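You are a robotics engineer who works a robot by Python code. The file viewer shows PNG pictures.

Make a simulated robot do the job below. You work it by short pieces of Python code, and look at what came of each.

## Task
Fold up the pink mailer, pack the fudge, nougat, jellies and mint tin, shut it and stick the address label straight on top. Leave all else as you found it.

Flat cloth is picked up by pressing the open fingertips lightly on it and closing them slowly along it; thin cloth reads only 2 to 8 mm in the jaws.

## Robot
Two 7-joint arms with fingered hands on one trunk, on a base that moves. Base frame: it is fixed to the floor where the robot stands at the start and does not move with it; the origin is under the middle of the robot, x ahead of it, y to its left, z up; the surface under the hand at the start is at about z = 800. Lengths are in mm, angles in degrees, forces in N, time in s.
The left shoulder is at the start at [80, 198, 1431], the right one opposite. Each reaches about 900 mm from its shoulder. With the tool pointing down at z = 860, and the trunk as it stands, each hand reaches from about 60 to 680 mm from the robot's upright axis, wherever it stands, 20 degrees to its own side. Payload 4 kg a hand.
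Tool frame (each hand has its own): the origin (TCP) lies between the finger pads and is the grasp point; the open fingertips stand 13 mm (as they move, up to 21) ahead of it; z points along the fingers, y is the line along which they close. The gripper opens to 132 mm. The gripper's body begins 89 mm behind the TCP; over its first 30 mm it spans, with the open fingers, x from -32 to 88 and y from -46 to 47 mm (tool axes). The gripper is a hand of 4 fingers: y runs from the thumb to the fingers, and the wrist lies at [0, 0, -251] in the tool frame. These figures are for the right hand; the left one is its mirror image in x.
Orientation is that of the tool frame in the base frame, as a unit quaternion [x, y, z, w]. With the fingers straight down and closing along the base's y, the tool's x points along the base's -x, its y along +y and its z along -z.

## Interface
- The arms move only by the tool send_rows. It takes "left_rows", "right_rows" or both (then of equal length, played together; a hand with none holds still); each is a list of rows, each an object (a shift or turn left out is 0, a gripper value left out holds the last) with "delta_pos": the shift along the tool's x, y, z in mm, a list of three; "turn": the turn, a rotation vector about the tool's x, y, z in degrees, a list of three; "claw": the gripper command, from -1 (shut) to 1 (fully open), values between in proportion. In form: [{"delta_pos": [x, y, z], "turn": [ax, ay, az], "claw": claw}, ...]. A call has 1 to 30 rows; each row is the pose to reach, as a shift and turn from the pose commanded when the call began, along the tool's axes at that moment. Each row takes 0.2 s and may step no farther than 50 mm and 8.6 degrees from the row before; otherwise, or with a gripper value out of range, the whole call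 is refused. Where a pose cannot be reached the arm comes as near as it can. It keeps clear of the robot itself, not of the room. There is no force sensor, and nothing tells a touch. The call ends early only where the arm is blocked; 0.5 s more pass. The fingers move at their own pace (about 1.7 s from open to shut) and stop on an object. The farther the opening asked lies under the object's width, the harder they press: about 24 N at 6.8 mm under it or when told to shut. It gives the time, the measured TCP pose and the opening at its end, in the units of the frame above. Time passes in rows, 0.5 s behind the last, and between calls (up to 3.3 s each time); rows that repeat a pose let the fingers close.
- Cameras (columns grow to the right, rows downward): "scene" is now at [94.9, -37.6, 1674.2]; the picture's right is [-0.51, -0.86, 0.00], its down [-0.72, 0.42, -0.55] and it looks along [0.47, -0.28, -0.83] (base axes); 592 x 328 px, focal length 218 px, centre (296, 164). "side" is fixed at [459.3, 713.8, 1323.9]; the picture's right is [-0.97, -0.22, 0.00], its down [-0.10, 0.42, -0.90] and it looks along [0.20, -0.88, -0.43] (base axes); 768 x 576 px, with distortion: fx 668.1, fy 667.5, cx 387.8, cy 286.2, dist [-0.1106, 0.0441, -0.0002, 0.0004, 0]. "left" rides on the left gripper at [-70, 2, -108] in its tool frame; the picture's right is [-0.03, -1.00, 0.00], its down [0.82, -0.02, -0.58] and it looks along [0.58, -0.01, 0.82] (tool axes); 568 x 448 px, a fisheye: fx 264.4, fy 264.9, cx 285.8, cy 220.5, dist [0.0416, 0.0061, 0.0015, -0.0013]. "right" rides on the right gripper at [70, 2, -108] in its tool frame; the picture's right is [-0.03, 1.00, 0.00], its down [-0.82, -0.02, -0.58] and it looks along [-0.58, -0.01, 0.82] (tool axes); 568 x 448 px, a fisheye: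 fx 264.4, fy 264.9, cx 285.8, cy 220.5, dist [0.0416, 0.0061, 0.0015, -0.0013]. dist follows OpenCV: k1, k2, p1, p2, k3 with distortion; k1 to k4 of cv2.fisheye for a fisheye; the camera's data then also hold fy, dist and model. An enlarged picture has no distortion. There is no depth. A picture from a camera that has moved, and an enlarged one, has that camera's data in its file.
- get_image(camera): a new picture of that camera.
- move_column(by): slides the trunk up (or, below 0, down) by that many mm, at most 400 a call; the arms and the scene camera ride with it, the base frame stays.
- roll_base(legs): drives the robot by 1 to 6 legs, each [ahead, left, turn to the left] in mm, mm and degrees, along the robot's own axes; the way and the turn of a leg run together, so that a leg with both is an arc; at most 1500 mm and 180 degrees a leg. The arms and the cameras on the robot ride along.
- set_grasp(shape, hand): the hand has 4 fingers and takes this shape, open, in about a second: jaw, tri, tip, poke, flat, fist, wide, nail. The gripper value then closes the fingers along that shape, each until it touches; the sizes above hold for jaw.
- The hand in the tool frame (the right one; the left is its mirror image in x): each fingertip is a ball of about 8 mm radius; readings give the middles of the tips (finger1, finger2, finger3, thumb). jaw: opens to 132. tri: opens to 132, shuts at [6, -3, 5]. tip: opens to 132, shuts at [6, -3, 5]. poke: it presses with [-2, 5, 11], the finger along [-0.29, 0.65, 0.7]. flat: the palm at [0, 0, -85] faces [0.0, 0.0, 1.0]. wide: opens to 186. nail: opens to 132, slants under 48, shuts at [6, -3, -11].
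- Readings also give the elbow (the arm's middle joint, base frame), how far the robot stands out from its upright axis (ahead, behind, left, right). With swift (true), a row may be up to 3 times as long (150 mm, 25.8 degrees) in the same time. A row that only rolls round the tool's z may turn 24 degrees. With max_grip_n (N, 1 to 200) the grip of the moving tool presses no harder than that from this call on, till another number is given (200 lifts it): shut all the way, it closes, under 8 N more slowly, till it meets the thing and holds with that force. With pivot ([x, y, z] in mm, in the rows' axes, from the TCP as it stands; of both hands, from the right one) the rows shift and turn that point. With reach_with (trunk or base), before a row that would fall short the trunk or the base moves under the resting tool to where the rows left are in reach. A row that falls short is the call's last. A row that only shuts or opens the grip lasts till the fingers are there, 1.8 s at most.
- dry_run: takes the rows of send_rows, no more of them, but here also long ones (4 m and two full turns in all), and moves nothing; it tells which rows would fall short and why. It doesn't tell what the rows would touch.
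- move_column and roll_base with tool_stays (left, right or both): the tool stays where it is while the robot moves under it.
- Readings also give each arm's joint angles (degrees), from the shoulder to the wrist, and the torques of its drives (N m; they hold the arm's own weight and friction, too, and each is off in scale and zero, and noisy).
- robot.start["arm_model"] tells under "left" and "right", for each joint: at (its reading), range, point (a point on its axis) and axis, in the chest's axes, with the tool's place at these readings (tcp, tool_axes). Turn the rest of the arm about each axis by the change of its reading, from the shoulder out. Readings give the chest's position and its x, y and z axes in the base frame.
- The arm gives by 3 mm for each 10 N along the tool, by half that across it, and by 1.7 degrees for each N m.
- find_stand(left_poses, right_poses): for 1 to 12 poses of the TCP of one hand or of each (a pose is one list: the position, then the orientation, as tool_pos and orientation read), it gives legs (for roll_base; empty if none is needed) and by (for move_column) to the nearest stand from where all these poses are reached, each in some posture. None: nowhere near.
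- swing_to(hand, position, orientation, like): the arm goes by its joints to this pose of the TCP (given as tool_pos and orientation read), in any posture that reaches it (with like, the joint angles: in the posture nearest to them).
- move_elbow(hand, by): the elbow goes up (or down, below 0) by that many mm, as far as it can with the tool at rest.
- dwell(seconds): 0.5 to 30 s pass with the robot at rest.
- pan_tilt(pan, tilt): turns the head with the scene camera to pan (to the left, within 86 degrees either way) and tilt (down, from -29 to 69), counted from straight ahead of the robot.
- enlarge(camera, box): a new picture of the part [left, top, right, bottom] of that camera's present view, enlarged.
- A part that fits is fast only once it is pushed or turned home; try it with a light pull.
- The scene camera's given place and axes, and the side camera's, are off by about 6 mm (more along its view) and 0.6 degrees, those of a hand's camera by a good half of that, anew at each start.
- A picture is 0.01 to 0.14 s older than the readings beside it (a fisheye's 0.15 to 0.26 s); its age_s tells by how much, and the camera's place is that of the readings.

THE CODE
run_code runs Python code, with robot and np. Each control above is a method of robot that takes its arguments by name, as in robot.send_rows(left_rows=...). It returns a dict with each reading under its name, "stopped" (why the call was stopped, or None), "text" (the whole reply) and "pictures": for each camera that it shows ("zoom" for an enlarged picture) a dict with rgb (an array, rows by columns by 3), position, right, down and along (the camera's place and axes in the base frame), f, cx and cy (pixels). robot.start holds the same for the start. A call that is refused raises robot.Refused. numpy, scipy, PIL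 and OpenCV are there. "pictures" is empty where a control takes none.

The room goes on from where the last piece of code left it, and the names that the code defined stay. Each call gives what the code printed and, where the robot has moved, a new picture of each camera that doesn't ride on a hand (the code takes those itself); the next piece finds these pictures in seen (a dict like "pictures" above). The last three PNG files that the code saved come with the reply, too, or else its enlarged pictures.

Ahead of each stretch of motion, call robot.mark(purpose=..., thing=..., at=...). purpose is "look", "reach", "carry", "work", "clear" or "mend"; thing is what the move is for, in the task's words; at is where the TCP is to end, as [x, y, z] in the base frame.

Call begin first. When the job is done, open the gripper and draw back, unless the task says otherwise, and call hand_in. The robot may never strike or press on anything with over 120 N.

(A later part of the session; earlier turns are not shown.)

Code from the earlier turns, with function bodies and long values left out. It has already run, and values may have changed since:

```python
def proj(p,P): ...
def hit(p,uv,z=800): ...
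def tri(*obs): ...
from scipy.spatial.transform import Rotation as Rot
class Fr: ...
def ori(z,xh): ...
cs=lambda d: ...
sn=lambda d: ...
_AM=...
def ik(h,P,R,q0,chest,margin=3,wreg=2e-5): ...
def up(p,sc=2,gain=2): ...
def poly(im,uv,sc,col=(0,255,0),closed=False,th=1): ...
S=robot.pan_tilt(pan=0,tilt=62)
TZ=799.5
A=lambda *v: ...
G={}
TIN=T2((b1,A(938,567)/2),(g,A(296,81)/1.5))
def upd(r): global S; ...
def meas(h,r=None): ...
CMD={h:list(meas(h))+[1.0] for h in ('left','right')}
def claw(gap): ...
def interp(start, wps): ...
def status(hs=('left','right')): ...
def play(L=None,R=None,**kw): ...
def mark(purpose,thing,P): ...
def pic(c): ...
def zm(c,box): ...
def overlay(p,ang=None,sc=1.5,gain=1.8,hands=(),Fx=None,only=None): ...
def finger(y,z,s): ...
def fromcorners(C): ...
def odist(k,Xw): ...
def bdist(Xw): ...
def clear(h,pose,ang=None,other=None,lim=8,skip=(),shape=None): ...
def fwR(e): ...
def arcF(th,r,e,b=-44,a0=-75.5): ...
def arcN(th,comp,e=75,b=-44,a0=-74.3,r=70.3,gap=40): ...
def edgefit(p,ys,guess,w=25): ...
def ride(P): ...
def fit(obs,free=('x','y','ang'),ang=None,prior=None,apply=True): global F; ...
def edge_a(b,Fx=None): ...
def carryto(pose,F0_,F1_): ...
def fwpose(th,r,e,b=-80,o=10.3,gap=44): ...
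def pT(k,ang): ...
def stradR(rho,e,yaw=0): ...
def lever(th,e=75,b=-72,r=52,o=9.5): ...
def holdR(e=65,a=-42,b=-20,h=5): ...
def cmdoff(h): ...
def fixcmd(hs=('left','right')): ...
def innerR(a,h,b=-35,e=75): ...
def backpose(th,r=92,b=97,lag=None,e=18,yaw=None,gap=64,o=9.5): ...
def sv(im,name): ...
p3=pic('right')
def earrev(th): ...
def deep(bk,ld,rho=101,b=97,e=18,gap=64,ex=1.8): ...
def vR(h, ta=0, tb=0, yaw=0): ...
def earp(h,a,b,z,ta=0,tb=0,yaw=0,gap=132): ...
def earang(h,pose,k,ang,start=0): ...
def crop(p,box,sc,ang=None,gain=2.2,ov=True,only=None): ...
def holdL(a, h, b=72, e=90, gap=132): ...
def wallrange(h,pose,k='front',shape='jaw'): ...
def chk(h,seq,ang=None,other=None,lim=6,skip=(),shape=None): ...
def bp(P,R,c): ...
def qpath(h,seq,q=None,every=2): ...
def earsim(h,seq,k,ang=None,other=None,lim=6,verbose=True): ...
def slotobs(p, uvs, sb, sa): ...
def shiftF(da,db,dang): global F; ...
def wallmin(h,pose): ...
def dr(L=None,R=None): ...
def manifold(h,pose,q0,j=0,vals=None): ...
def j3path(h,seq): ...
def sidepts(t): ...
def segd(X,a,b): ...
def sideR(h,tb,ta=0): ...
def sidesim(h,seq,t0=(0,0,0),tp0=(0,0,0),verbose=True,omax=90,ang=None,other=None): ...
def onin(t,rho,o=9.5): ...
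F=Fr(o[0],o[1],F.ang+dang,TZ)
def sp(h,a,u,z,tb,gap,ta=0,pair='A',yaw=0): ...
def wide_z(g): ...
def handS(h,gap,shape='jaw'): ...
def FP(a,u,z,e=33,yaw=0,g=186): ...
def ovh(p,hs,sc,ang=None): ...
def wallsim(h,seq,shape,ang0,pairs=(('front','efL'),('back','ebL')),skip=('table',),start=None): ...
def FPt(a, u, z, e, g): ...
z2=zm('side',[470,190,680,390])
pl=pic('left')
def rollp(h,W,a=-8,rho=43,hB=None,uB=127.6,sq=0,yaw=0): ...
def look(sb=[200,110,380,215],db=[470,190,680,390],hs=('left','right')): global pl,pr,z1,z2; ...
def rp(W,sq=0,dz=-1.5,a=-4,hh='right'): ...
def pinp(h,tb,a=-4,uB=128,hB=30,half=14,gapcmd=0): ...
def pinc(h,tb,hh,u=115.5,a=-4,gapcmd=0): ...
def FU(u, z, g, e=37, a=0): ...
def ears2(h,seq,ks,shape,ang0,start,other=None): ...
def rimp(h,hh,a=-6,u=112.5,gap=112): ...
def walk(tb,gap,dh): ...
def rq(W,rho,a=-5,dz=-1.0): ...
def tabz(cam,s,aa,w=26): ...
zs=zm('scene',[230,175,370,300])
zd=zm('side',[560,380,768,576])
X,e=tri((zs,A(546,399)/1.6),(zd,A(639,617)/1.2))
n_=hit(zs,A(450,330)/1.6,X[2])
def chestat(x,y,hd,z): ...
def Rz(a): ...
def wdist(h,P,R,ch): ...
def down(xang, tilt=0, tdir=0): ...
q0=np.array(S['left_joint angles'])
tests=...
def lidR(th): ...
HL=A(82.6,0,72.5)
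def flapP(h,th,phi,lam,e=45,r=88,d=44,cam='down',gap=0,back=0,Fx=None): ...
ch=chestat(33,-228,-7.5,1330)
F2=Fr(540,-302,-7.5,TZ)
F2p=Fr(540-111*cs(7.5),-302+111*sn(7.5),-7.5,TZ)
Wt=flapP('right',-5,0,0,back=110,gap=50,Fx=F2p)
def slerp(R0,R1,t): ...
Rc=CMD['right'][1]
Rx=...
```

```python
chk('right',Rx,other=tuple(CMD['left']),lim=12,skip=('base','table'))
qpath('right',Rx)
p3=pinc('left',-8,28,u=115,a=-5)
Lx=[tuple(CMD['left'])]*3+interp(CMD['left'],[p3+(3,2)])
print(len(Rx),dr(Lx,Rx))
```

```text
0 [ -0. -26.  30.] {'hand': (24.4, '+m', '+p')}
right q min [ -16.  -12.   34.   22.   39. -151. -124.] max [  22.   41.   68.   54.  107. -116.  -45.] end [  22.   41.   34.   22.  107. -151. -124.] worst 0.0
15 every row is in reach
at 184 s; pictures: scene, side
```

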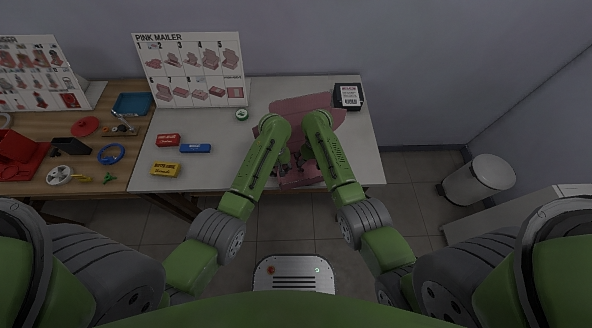

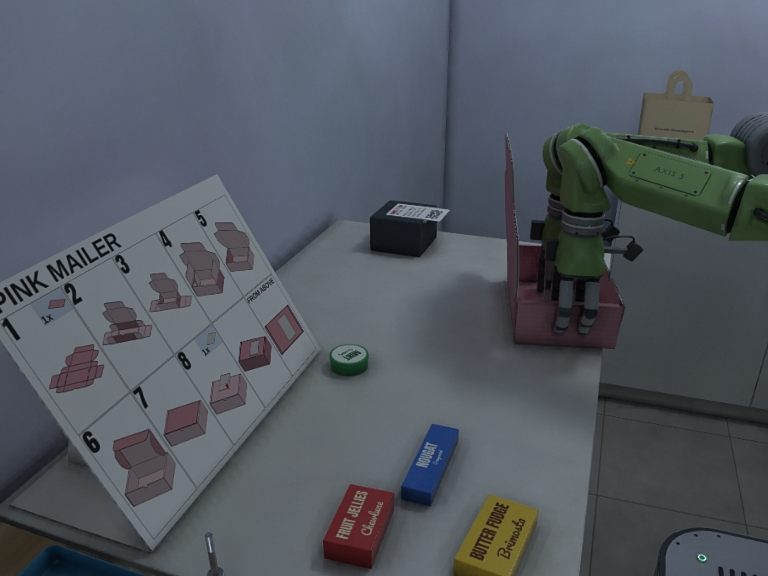

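```python
mark('work','pink mailer',p3[0])
ok=play([tuple(CMD['left'])]*2+interp(CMD['left'],[p3+(3,2)]),Rx[:4])
status()
t1=tabz('right',1,-40,20);t2=tabz('right',-1,-40,20)
sv(np.hstack([up(t1,1.3,2.2),up(t2,1.3,2.6)]),'o1.png')
sv(overlay(pic('right'),sc=1.6),'o2.png')
```

```text
NOTE ["left joints allow a turn about the tool's z of: [170.0, -190.0]", "right joints allow a turn about the tool's z of: [220.0, -140.0]"]
left tcp [ -3.8 113.3  36.8] err [ 1.2 -1.6  7.8] rot err [-0.1 -0.4  0.1] gap 21.9 q [-23.2, -10.4, 60.1, 44.4, 35.8, -122.3, -10.8]
    tips [[-22.5, 104.9, 34.8], [14.4, 104.3, 36.2], [14.7, 126.1, 36.5], [-22.5, 125.9, 36.8]] 
    tool [[-18.7, 8.5, 0.7], [18.2, 9.0, -0.5], [18.5, -12.6, 2.2], [-18.7, -12.5, 1.6]] tq [-0.28, 6.07, 10.2, 3.19, 0.32, 1.03, -0.09]
right tcp [  0.9 -42.4 107.2] err [ 0.9 -2.4  2.2] rot err [ 0.1 -0.1  0.1] gap 60.5 q [-13.9, -7.9, 65.9, 45.4, 48.3, -130.3, -42.4]
    tips [[-17.2, -5.0, 102.6], [19.8, -4.1, 103.1], [19.2, -80.6, 101.8], [-18.2, -80.3, 101.9]] 
    tool [[18.6, 37.1, 5.3], [-18.4, 38.4, 4.9], [-18.8, -38.1, 4.7], [18.6, -38.2, 4.5]] tq [0.25, 14.23, 9.73, 4.23, 0.0, 0.01, 0.09]
clock 186.0 chest [-78.0, -214.4, 1343.9]
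at 186 s; pictures: scene, side, o1.png, o2.png
```

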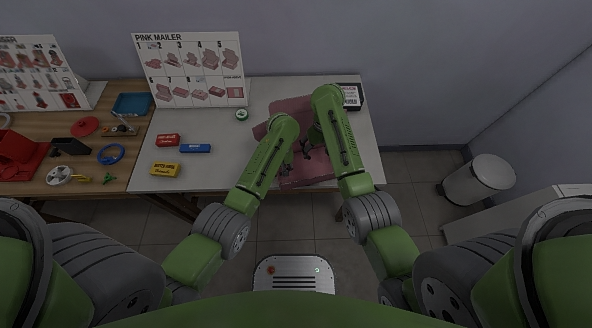

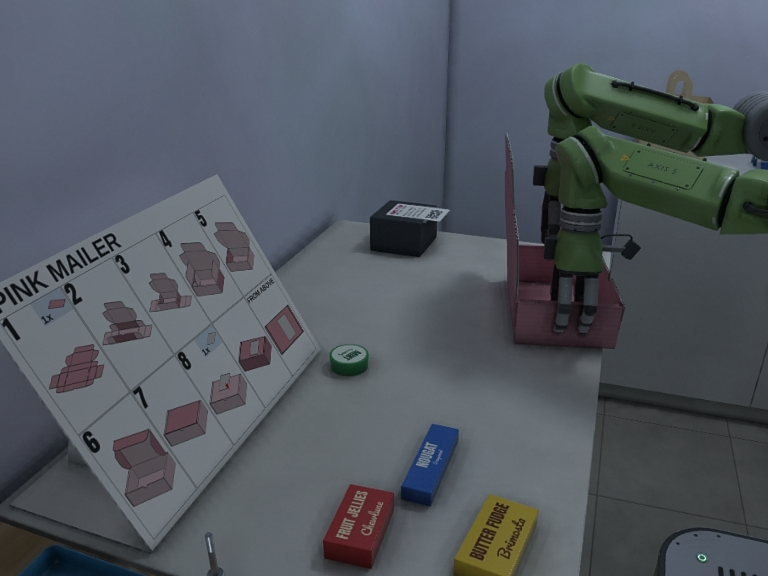

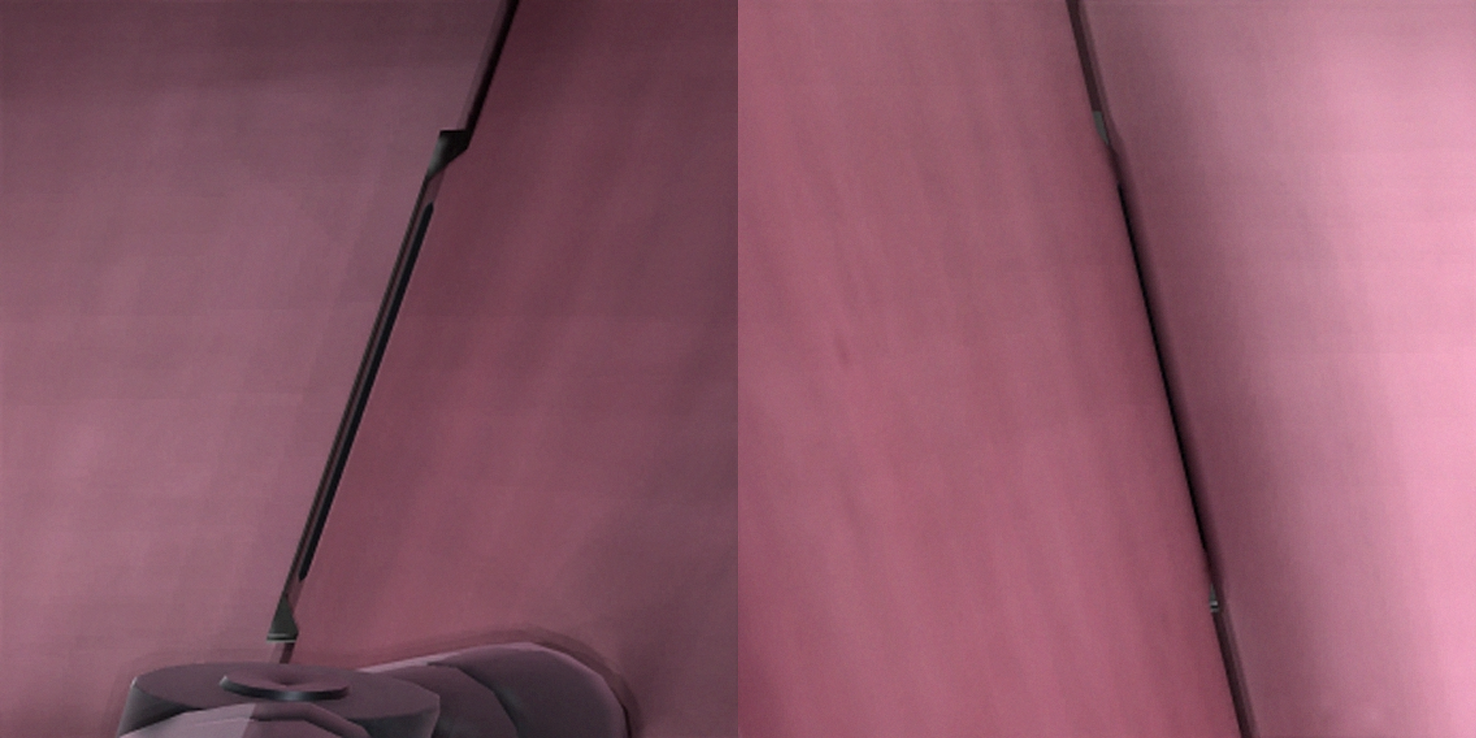

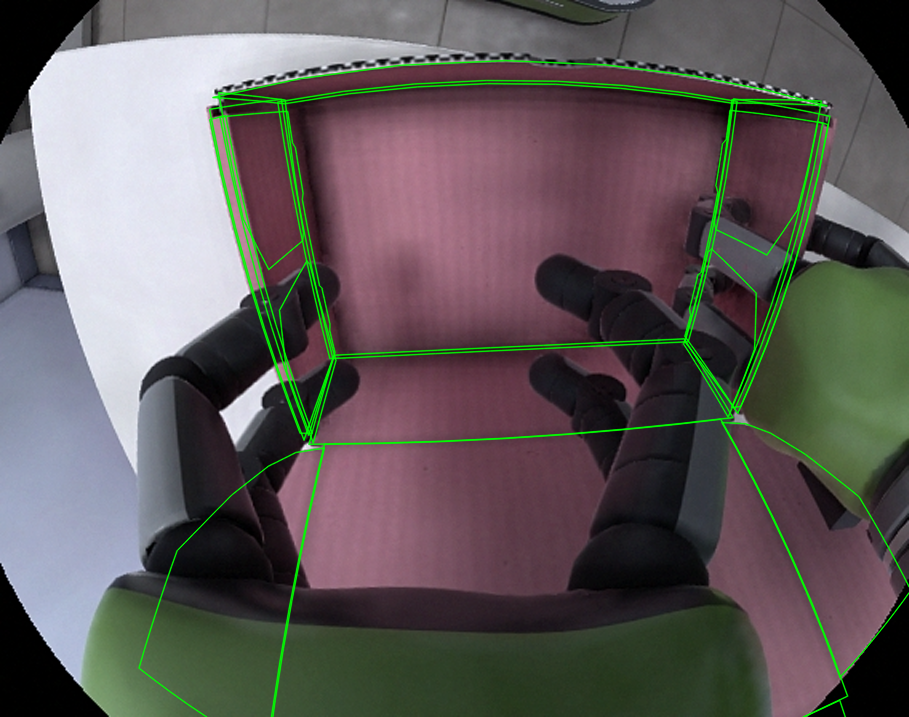

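```python
Pm,Rm=meas('left');Pl=F.l(Pm)-A(0,0,0.5);Rl=F.R.T@CMD['left'][1]
def carryL(t):
    o=F.o+(F2p.o-F.o)*t;Fx=Fr(o[0],o[1],F.ang+(F2p.ang-F.ang)*t,TZ);return (Fx.w(Pl),Fx.R@Rl,CMD['left'][2])
Rrest=Rx[4:]
Lx=interp(CMD['left'],[carryL(0)+(4,2)])
Lx+=[Lx[-1]]*(len(Rrest)-4-len(Lx))+[carryL(t) for t in (0.08,0.25,0.5,0.75,0.92,1)]
print(len(Lx),len(Rrest),dr(Lx,Rrest))
mark('carry','pink mailer',Lx[-1][0])
ok=play(Lx,Rrest)
if ok:
    F=F2p
status()
look(sb=[200,85,400,210],db=[400,170,700,400])
```

```text
13 11 every row is in reach
NOTE ["left joints allow a turn about the tool's z of: [140.0, -210.0]", "right joints allow a turn about the tool's z of: [310.0, -60.0]"]
left tcp [ -5.2 113.2  38. ] err [-1.4 -0.1  1.7] rot err [ 0.2  0.1 -0.1] gap 21.3 q [-16.3, -4.7, 54.6, 44.9, 33.0, -119.7, -33.8]
    tips [[-23.5, 103.7, 35.5], [13.3, 103.7, 35.3], [13.2, 124.4, 37.3], [-23.9, 125.8, 38.2]] 
    tool [[-18.3, 9.8, 1.1], [18.5, 9.8, 1.3], [18.4, -11.0, 2.3], [-18.7, -12.5, 1.6]] tq [0.14, 9.6, 14.87, 4.86, -0.08, 0.0, -0.05]
right tcp [  99.1 -231.2  239.9] err [ 1.8 -1.3  0.1] rot err [0.2 0.1 0.1] gap 50.9 q [21.6, 40.6, 37.4, 18.7, 105.8, -150.1, -125.7]
    tips [[64.9, -240.0, 226.6], [66.4, -214.7, 251.4], [132.4, -215.1, 247.1], [130.6, -241.3, 219.7]] 
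    tool [[17.7, 32.9, 5.3], [-17.8, 33.5, 5.7], [-18.5, -32.6, 4.2], [19.4, -33.2, 5.0]] tq [0.14, 22.7, 10.0, 4.11, 1.08, 0.35, 0.06]
clock 189.5 chest [-75.6, -214.3, 1345.2]
at 190 s; pictures: scene, side, o1.png, o2.png, o3.png
```

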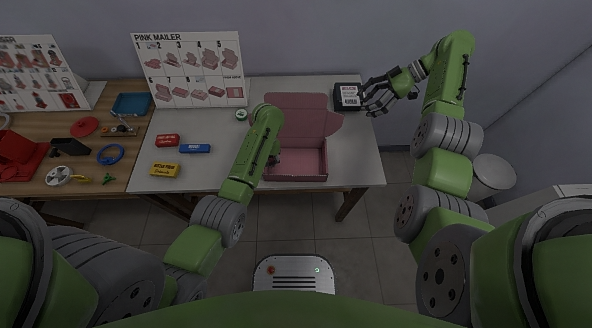

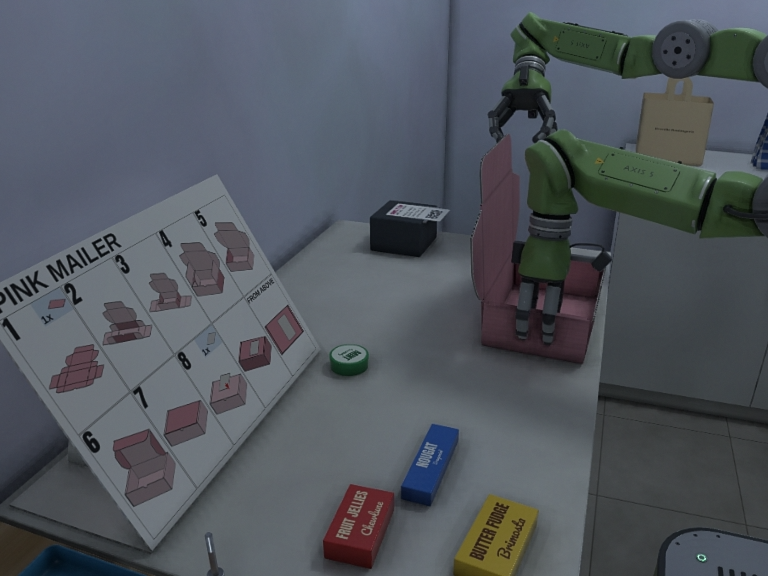

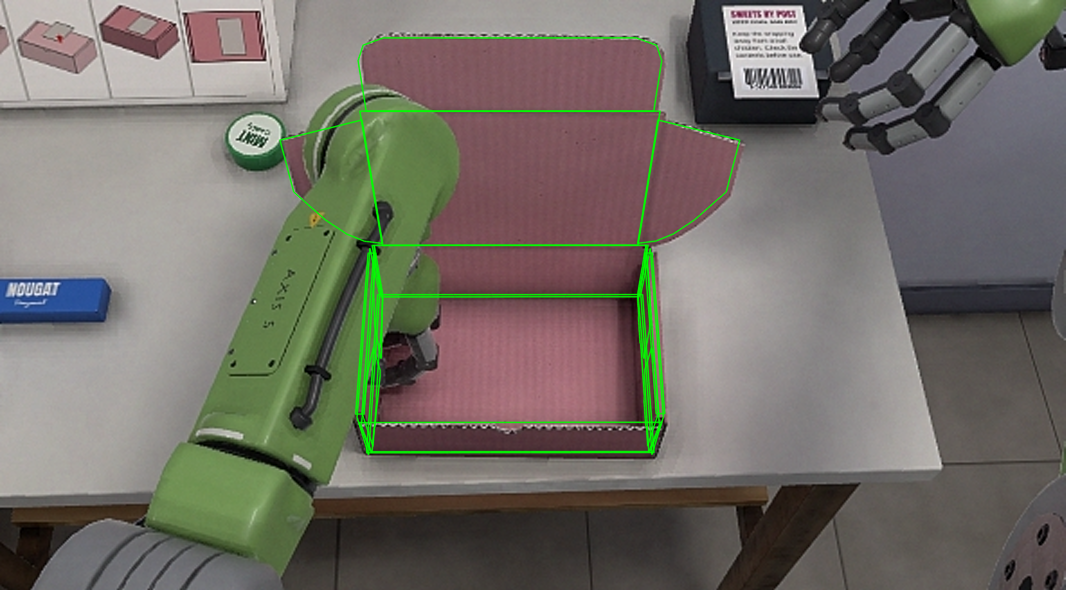

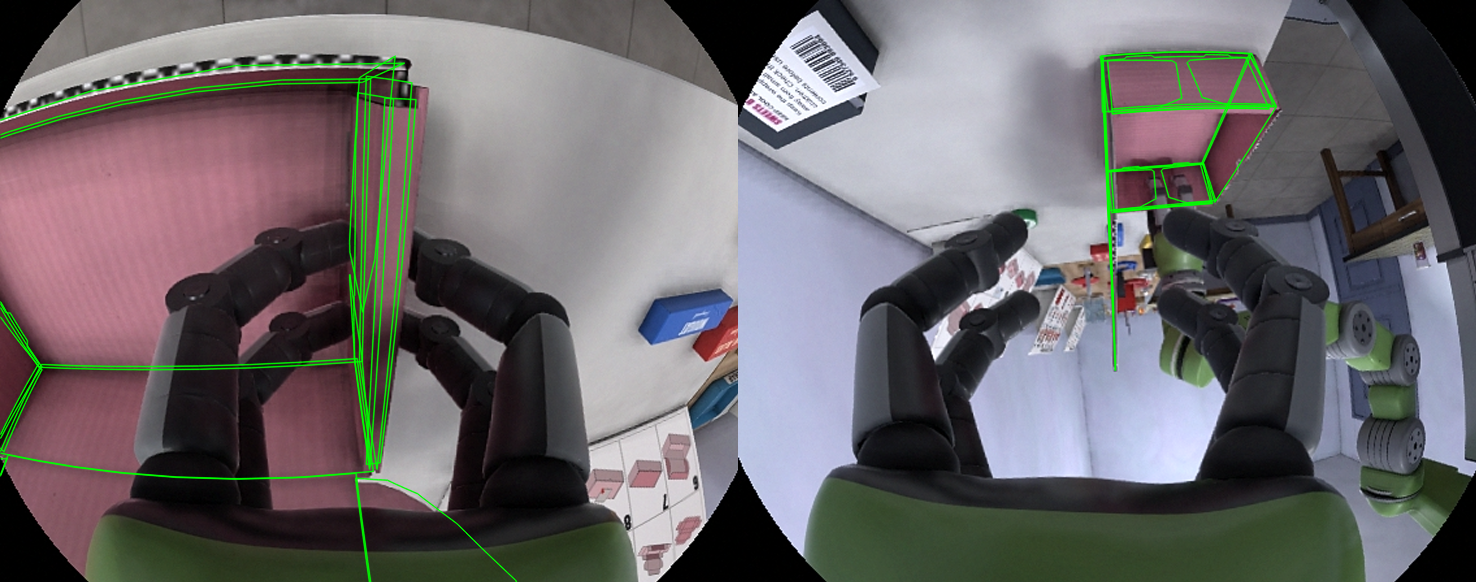

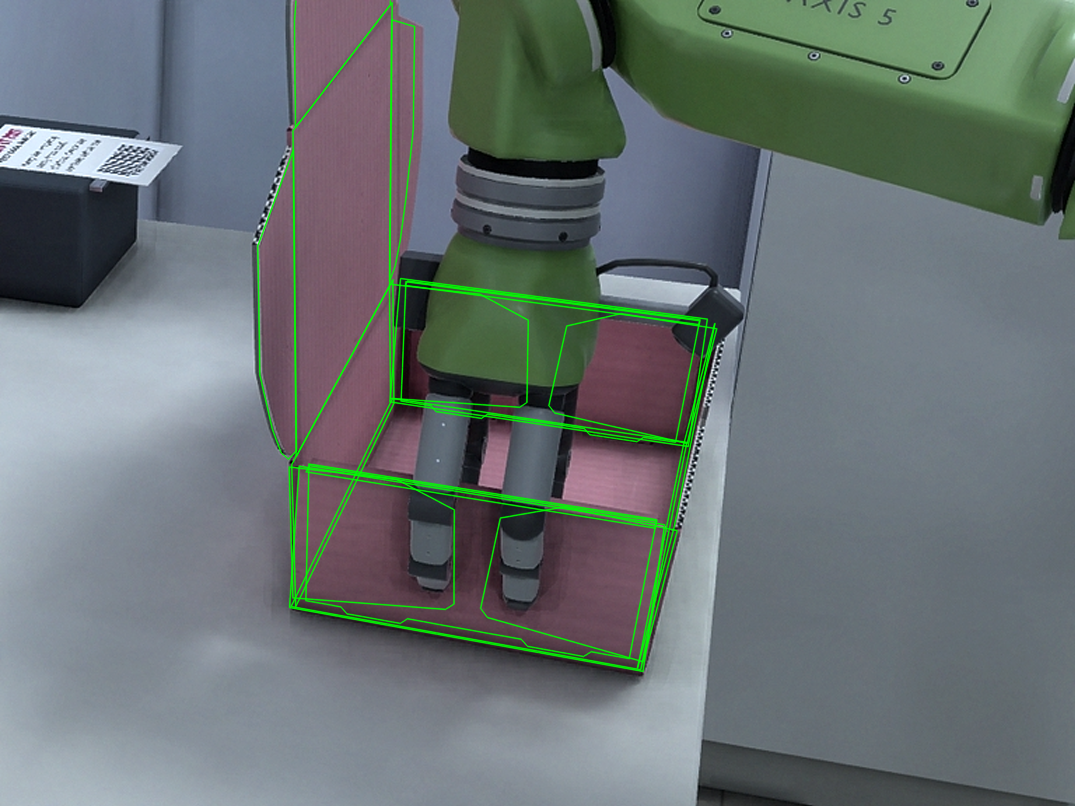

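```python
P0l=meas('left');P0r=meas('right');off={h:(CMD[h][0]-meas(h)[0],CMD[h][1]) for h in ('left','right')};b0=np.array(S['robot x, y, heading'])
mark('carry','pink mailer',P0l[0]+111*A(cs(-7.5),sn(-7.5),0))
r=upd(robot.roll_base(legs=[[111,0,0]]));print(r['stopped'],S['robot x, y, heading'])
b1=np.array(S['robot x, y, heading']);dR=Rz(b1[2]-b0[2])
def ride(P): return A(b1[0],b1[1],0)+dR@(P-A(b0[0],b0[1],0))
for h in ('left','right'): CMD[h][0]=ride(CMD[h][0]);CMD[h][1]=dR@CMD[h][1]
o=ride(F.o);F=Fr(o[0],o[1],F.ang+b1[2]-b0[2],TZ)
fixcmd();status()
look(sb=[200,85,400,210],db=[330,170,630,400])
```

```text
None [32.2, -226.4, -7.6]
left true aim - my aim [-2.2  0.9  0.4]
right true aim - my aim [ 1.4 -1.2  0.7]
left tcp [ -4.8 113.8  37.8] err [ 1.2 -0.4  1.1] rot err [-0.1  0.3 -0.1] gap 21.3 q [-16.3, -4.6, 54.6, 44.9, 33.0, -119.7, -33.7]
    tips [[-22.6, 103.8, 35.3], [13.7, 104.2, 35.1], [13.6, 124.9, 36.9], [-23.5, 126.4, 38.0]] 
    tool [[-17.8, 10.2, 1.2], [18.5, 9.8, 1.3], [18.4, -11.0, 2.3], [-18.7, -12.5, 1.6]] tq [-0.2, 9.25, 14.82, 4.87, 0.04, 0.1, 0.0]
right tcp [  99.2 -231.   238.9] err [ 0.6  0.1 -1.5] rot err [0.2 0.2 0.2] gap 50.9 q [21.6, 40.8, 37.1, 18.7, 105.8, -150.1, -125.7]
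    tips [[65.0, -239.9, 225.6], [66.5, -214.6, 250.5], [132.5, -214.9, 246.1], [130.8, -241.0, 218.7]] 
    tool [[17.7, 32.9, 5.3], [-17.8, 33.5, 5.7], [-18.5, -32.6, 4.2], [19.4, -33.2, 5.0]] tq [0.62, 22.65, 9.97, 4.23, 1.11, 0.35, 0.06]
clock 191.4 chest [34.5, -231.5, 1344.9]
at 191 s; pictures: scene, side, o1.png, o2.png, o3.png
```

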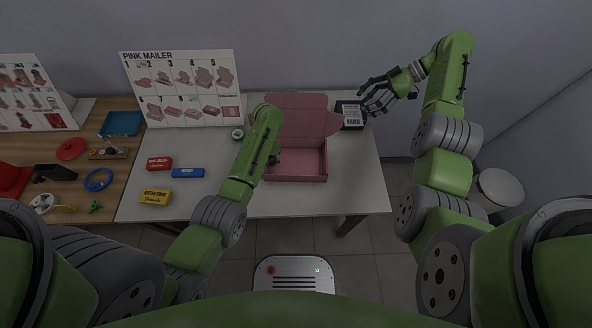

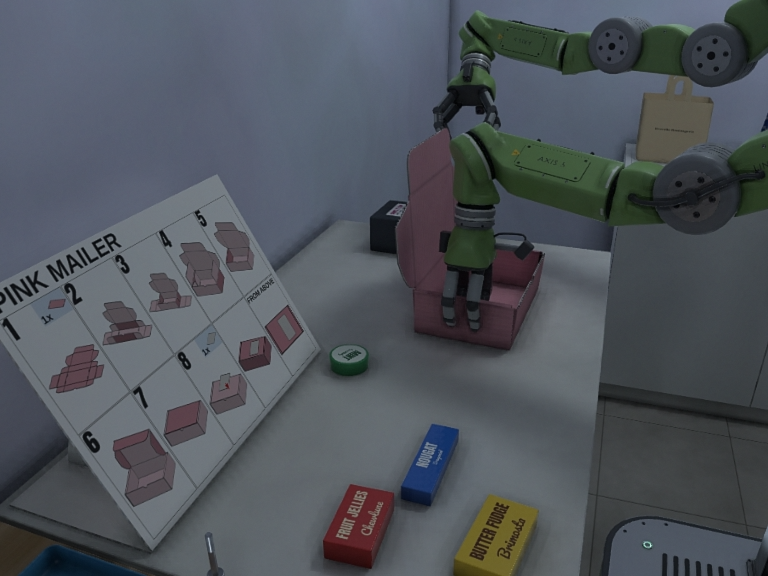

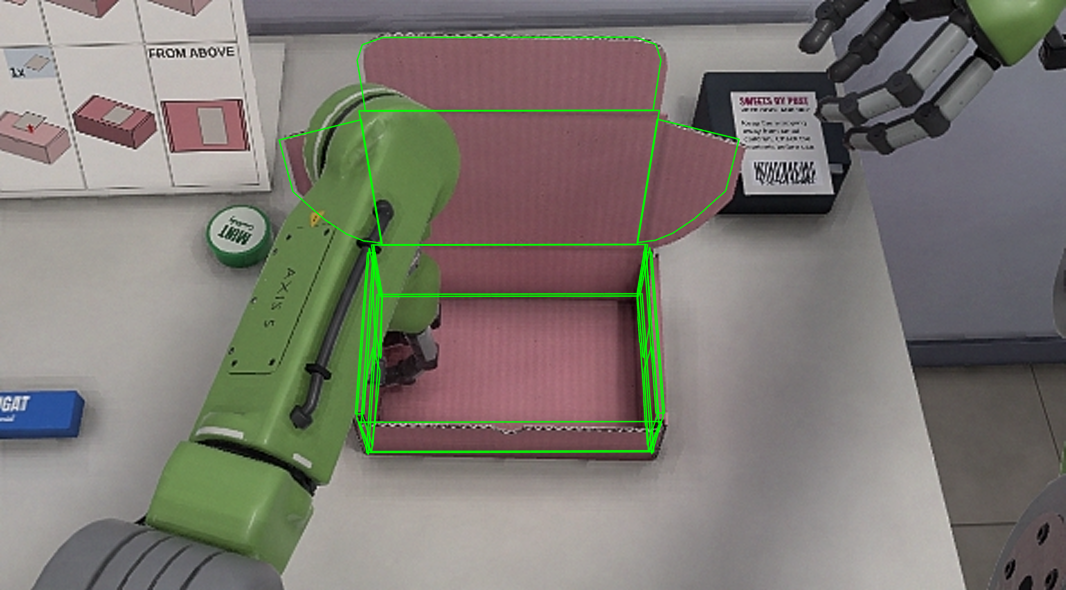

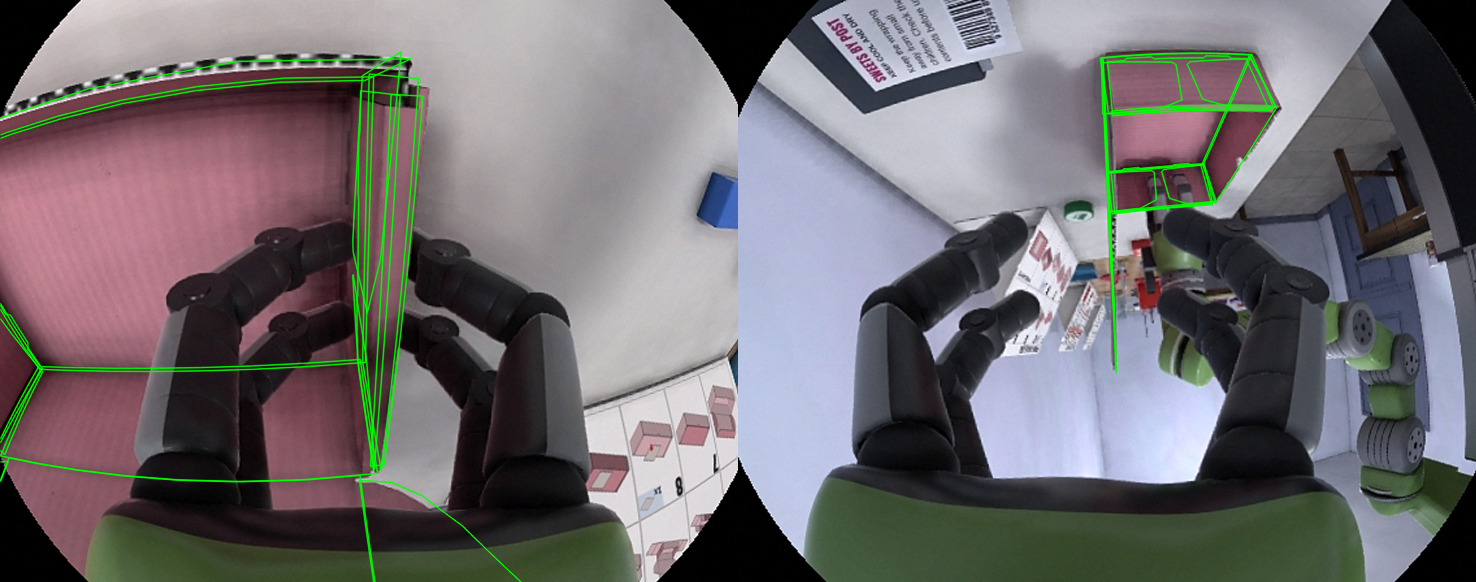

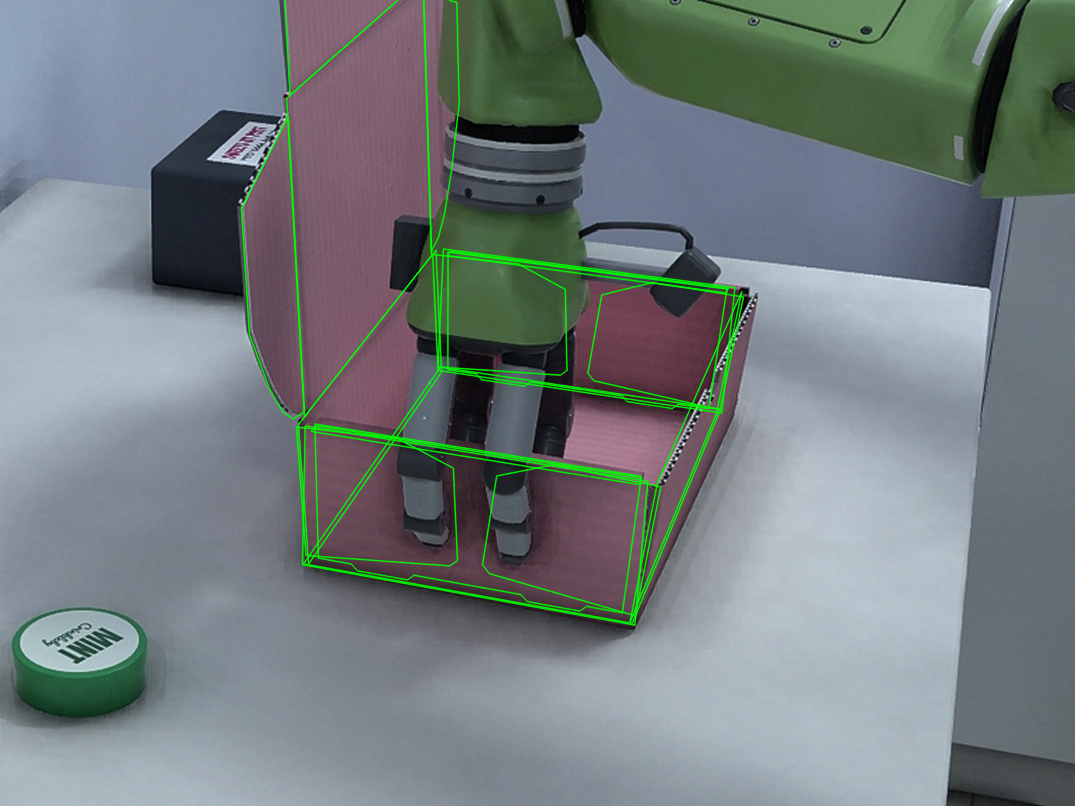

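```python
shiftF(-2.5,-1,-0.6)
Pc,Rc,_=CMD['left'];Rv=F.R@vR('left')
Lx=interp(CMD['left'],[(Pc,Rc,claw(28),20,1),(F.w(A(-4,114,42)),slerp(Rc,Rv,.6),claw(46),20,1)])
mark('clear','pink mailer',Lx[-1][0])
Lx+=interp(Lx[-1],[(F.w(A(-3,112,66)),Rv,claw(60),30,1),(F.w(A(-3,108,92)),Rv,claw(70),30,1),(F.w(A(-3,78,96)),Rv,claw(91),35,1),(F.w(A(-3,49,97)),Rv,claw(112),35,1)])
chk('left',Lx,lim=4)
ok=play(L=Lx,max_grip_n=200)
status(('left',))
look(sb=[220,85,380,200],db=[380,190,580,370])
t1=tabz('left',1,-40,20);t2=tabz('left',-1,-40,20)
sv(np.hstack([up(t1,1.3,2.2),up(t2,1.3,2.2)]),'o1.png')
```

```text
NOTE ["left joints allow a turn about the tool's z of: [160.0, -210.0]"]
left tcp [-2.8 46.1 98.2] err [ 0.2 -2.9  1.2] rot err [-0.   0.2 -0.2] gap 111.6 q [-20.2, -4.7, 64.6, 41.6, 45.2, -127.0, -25.3]
    tips [[-20.1, -16.8, 92.1], [15.0, -17.2, 92.3], [15.8, 110.2, 92.5], [-21.2, 110.8, 92.6]] 
    tool [[-17.1, 63.0, 6.2], [18.0, 63.3, 5.8], [18.4, -64.1, 5.6], [-18.6, -64.6, 5.7]] tq [0.42, 11.03, 18.19, 5.67, 0.13, -0.14, -0.03]
clock 194.3 chest [34.3, -231.6, 1344.8]
at 194 s; pictures: scene, side, o2.png, o3.png, o1.png
```

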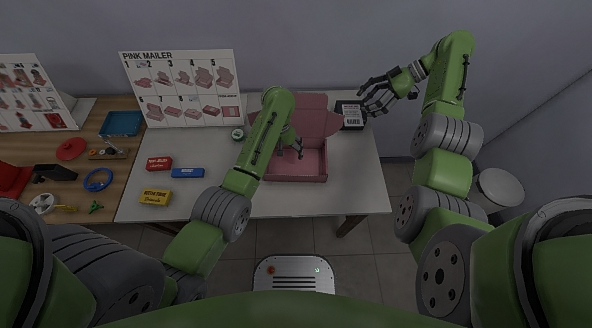

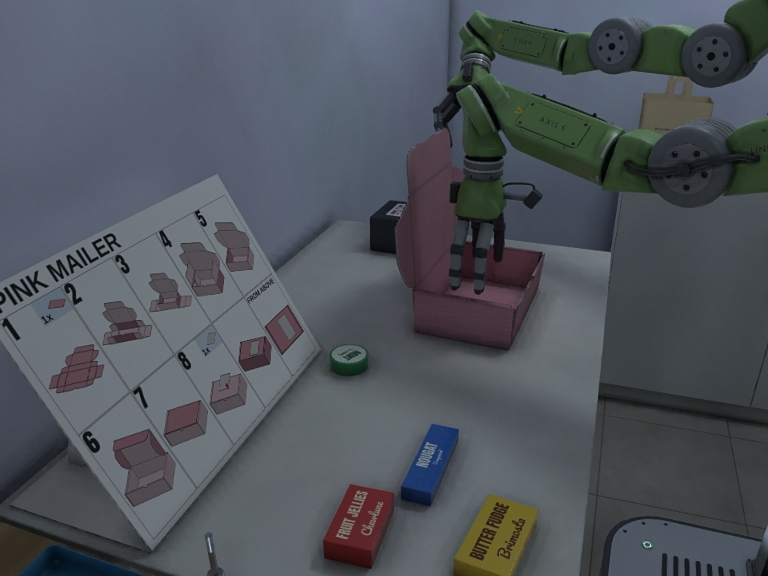

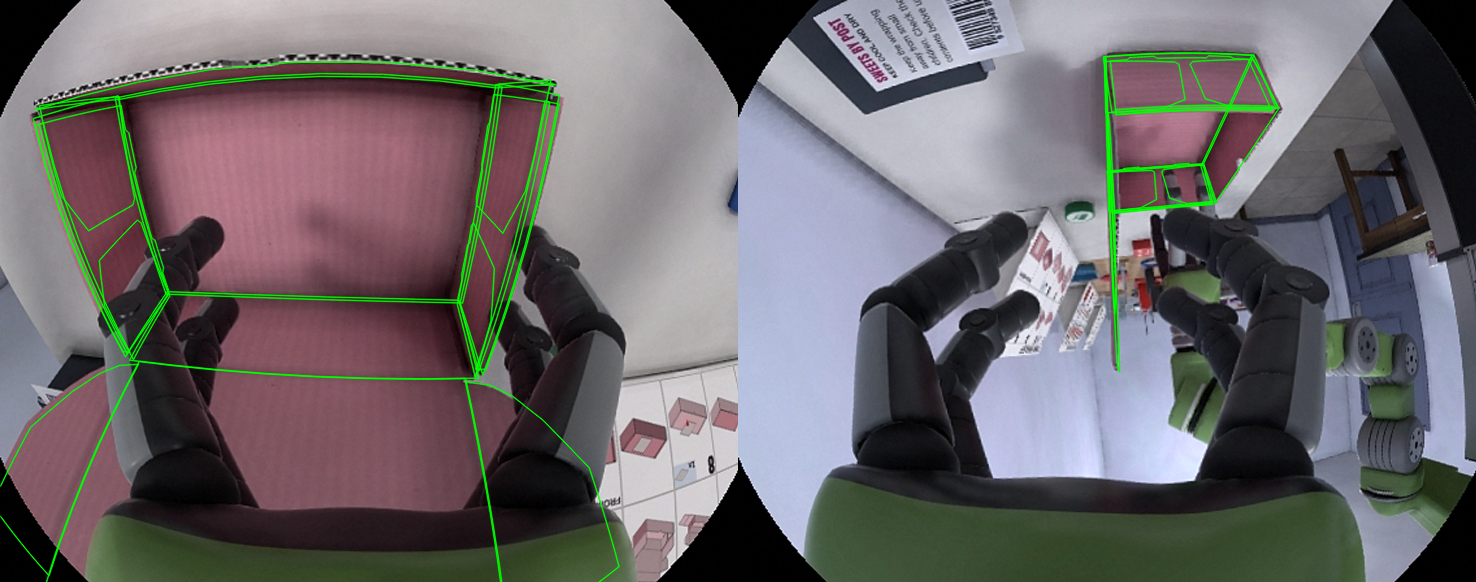

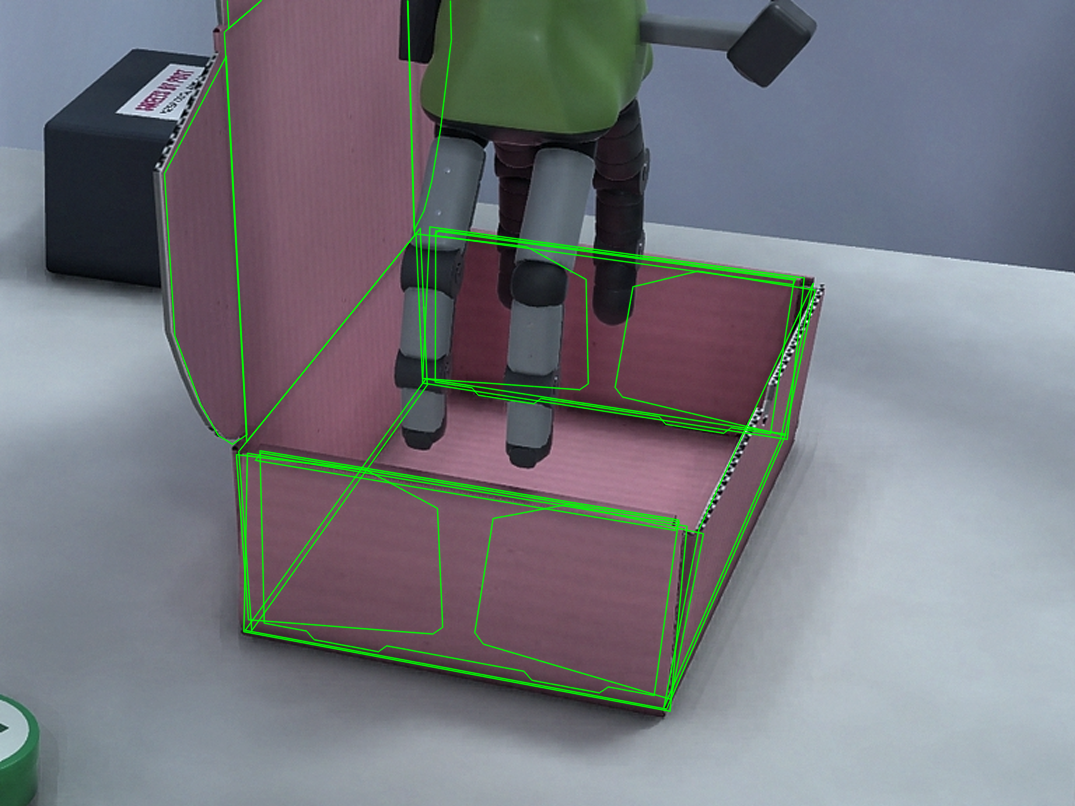

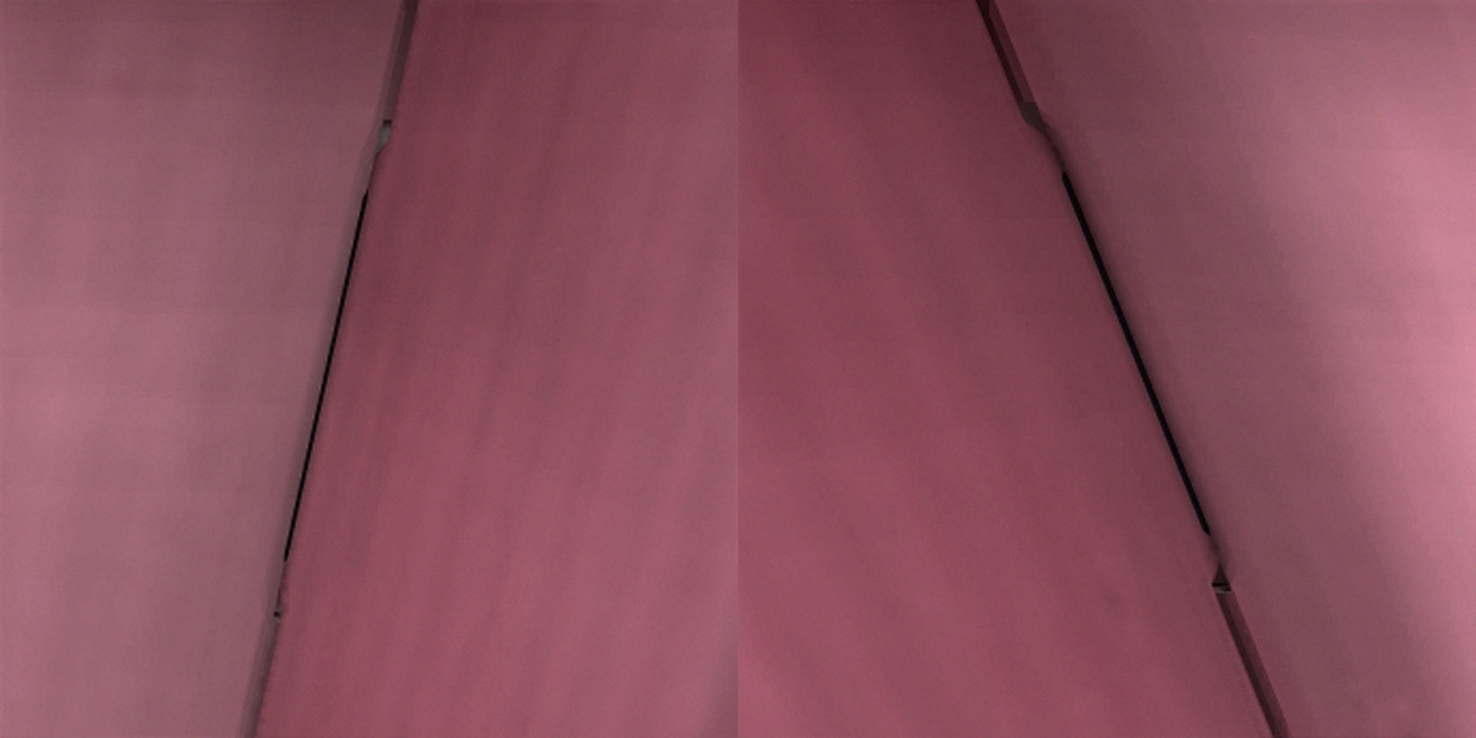

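```python
obs=[(z2,A(243,633)/1.4,'outL',(77.5,118),3),(z2,A(665,715)/1.4,'outL',(-77.5,118),3),(z2,A(684,529)/1.4,'outL',(-77.5,189.5),3),(z2,A(823,286)/1.4,'front',(-147,-115),3),(z2,A(157,171)/1.4,'flL',(269,168.5),1.5),(z2,A(168,333)/1.4,'flL',(213,168.5),1.5),
(pl,A(35,103)/1.3,'front',(-147,-115),1.5),(pl,A(555,82)/1.3,'front',(-147,115),1.5)]
F0=F;Fx,a_=fit(obs,free=('x','y','ang','lid','front'));print(F0.l(F.o),F.ang-F0.ang)
zs=zm('scene',[125,145,225,215]);zd=zm('side',[300,400,560,576])
def ovg(p,sc):
    im=up(p,sc,1.6)
    for k in G: poly(im,proj(p,np.array(G[k]+[G[k][0]])),sc,(0,255,0))
    poly(im,proj(p,TIN+27*np.array([[cs(t),sn(t),0] for t in range(0,361,15)])),sc,(255,255,0))
    return im
sv(ovg(zs,1.8),'o1.png');sv(ovg(zd,1.4),'o2.png');sv(ovg(zm('scene',[215,115,275,155]),1.5),'o3.png')
```

```text
{'x': 536.0, 'y': -305.2, 'ang': -8.7, 'lid': 0.6, 'front': 84.9} resid mm [0.7 0.6 0.3 0.6 0.1 0.1 0.8 0.5]
[-0.55392513 -0.83281812  0.        ] -0.5354655237482593
at 194 s; pictures: o1.png, o2.png, o3.png
```

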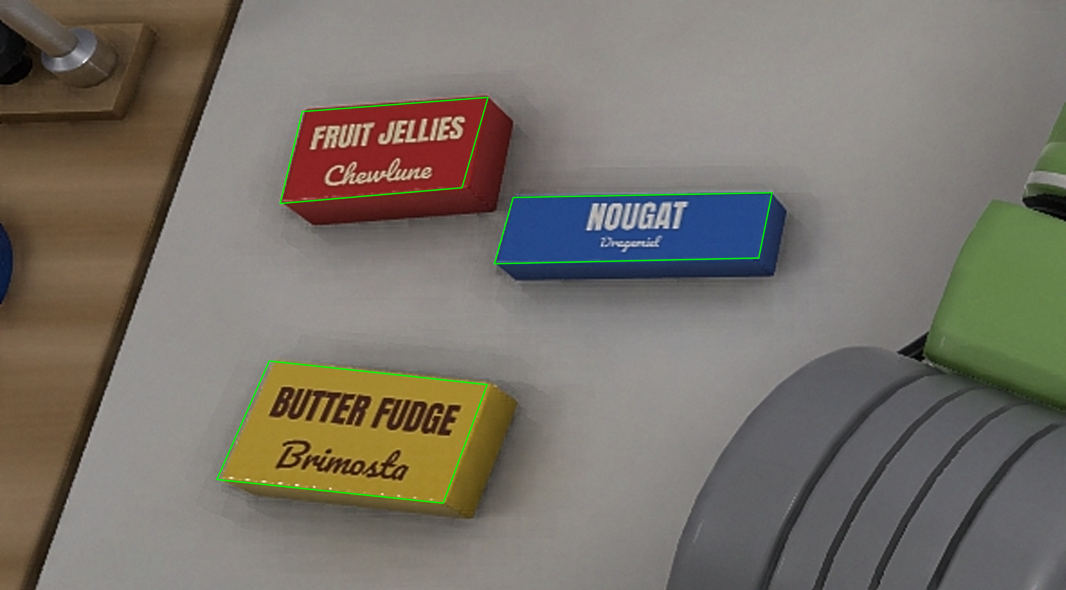

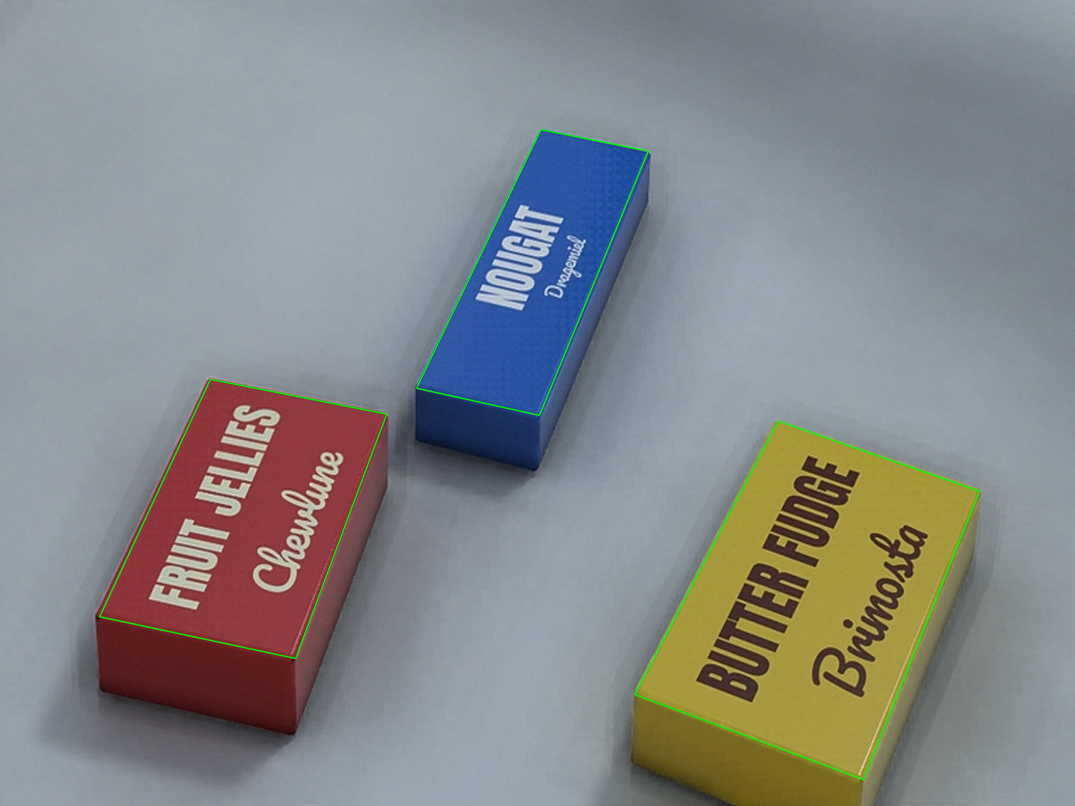

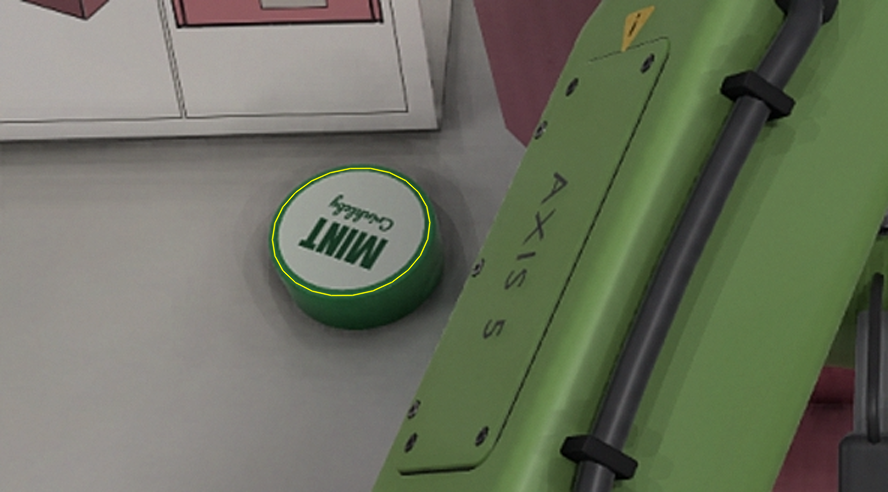

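```python
p=rimp('left',73.5,a=-2,u=114)
Lx=interp(CMD['left'],[rimp('left',84,a=-2,u=114)+(10,1),p+(6,2)])
mark('work','pink mailer',p[0])
ok=play(L=Lx)
status(('left',))
t1=tabz('left',1,-40,20);t3=zm('side',[405,280,525,350])
sv(up(t1,1.3,2.2),'o1.png');sv(overlay(t3,sc=1.4),'o2.png')
```

```text
NOTE ["left joints allow a turn about the tool's z of: [150.0, -210.0]"]
left tcp [ 0.3 47.1 85.2] err [ 2.3 -2.9  6.7] rot err [ 1.  -0.  -0.1] gap 112.5 q [-20.6, -3.2, 61.6, 41.4, 42.5, -124.4, -27.2]
    tips [[-16.9, -15.8, 77.9], [18.2, -16.1, 78.3], [18.6, 111.9, 82.7], [-18.2, 112.3, 82.4]] 
    tool [[-17.1, 63.0, 6.2], [18.0, 63.3, 5.8], [18.2, -64.8, 3.7], [-18.6, -65.1, 4.0]] tq [0.58, 7.04, 10.16, 2.49, 0.28, 0.3, -0.04]
clock 195.4 chest [31.0, -229.9, 1345.6]
at 196 s; pictures: scene, side, o1.png, o2.png
```

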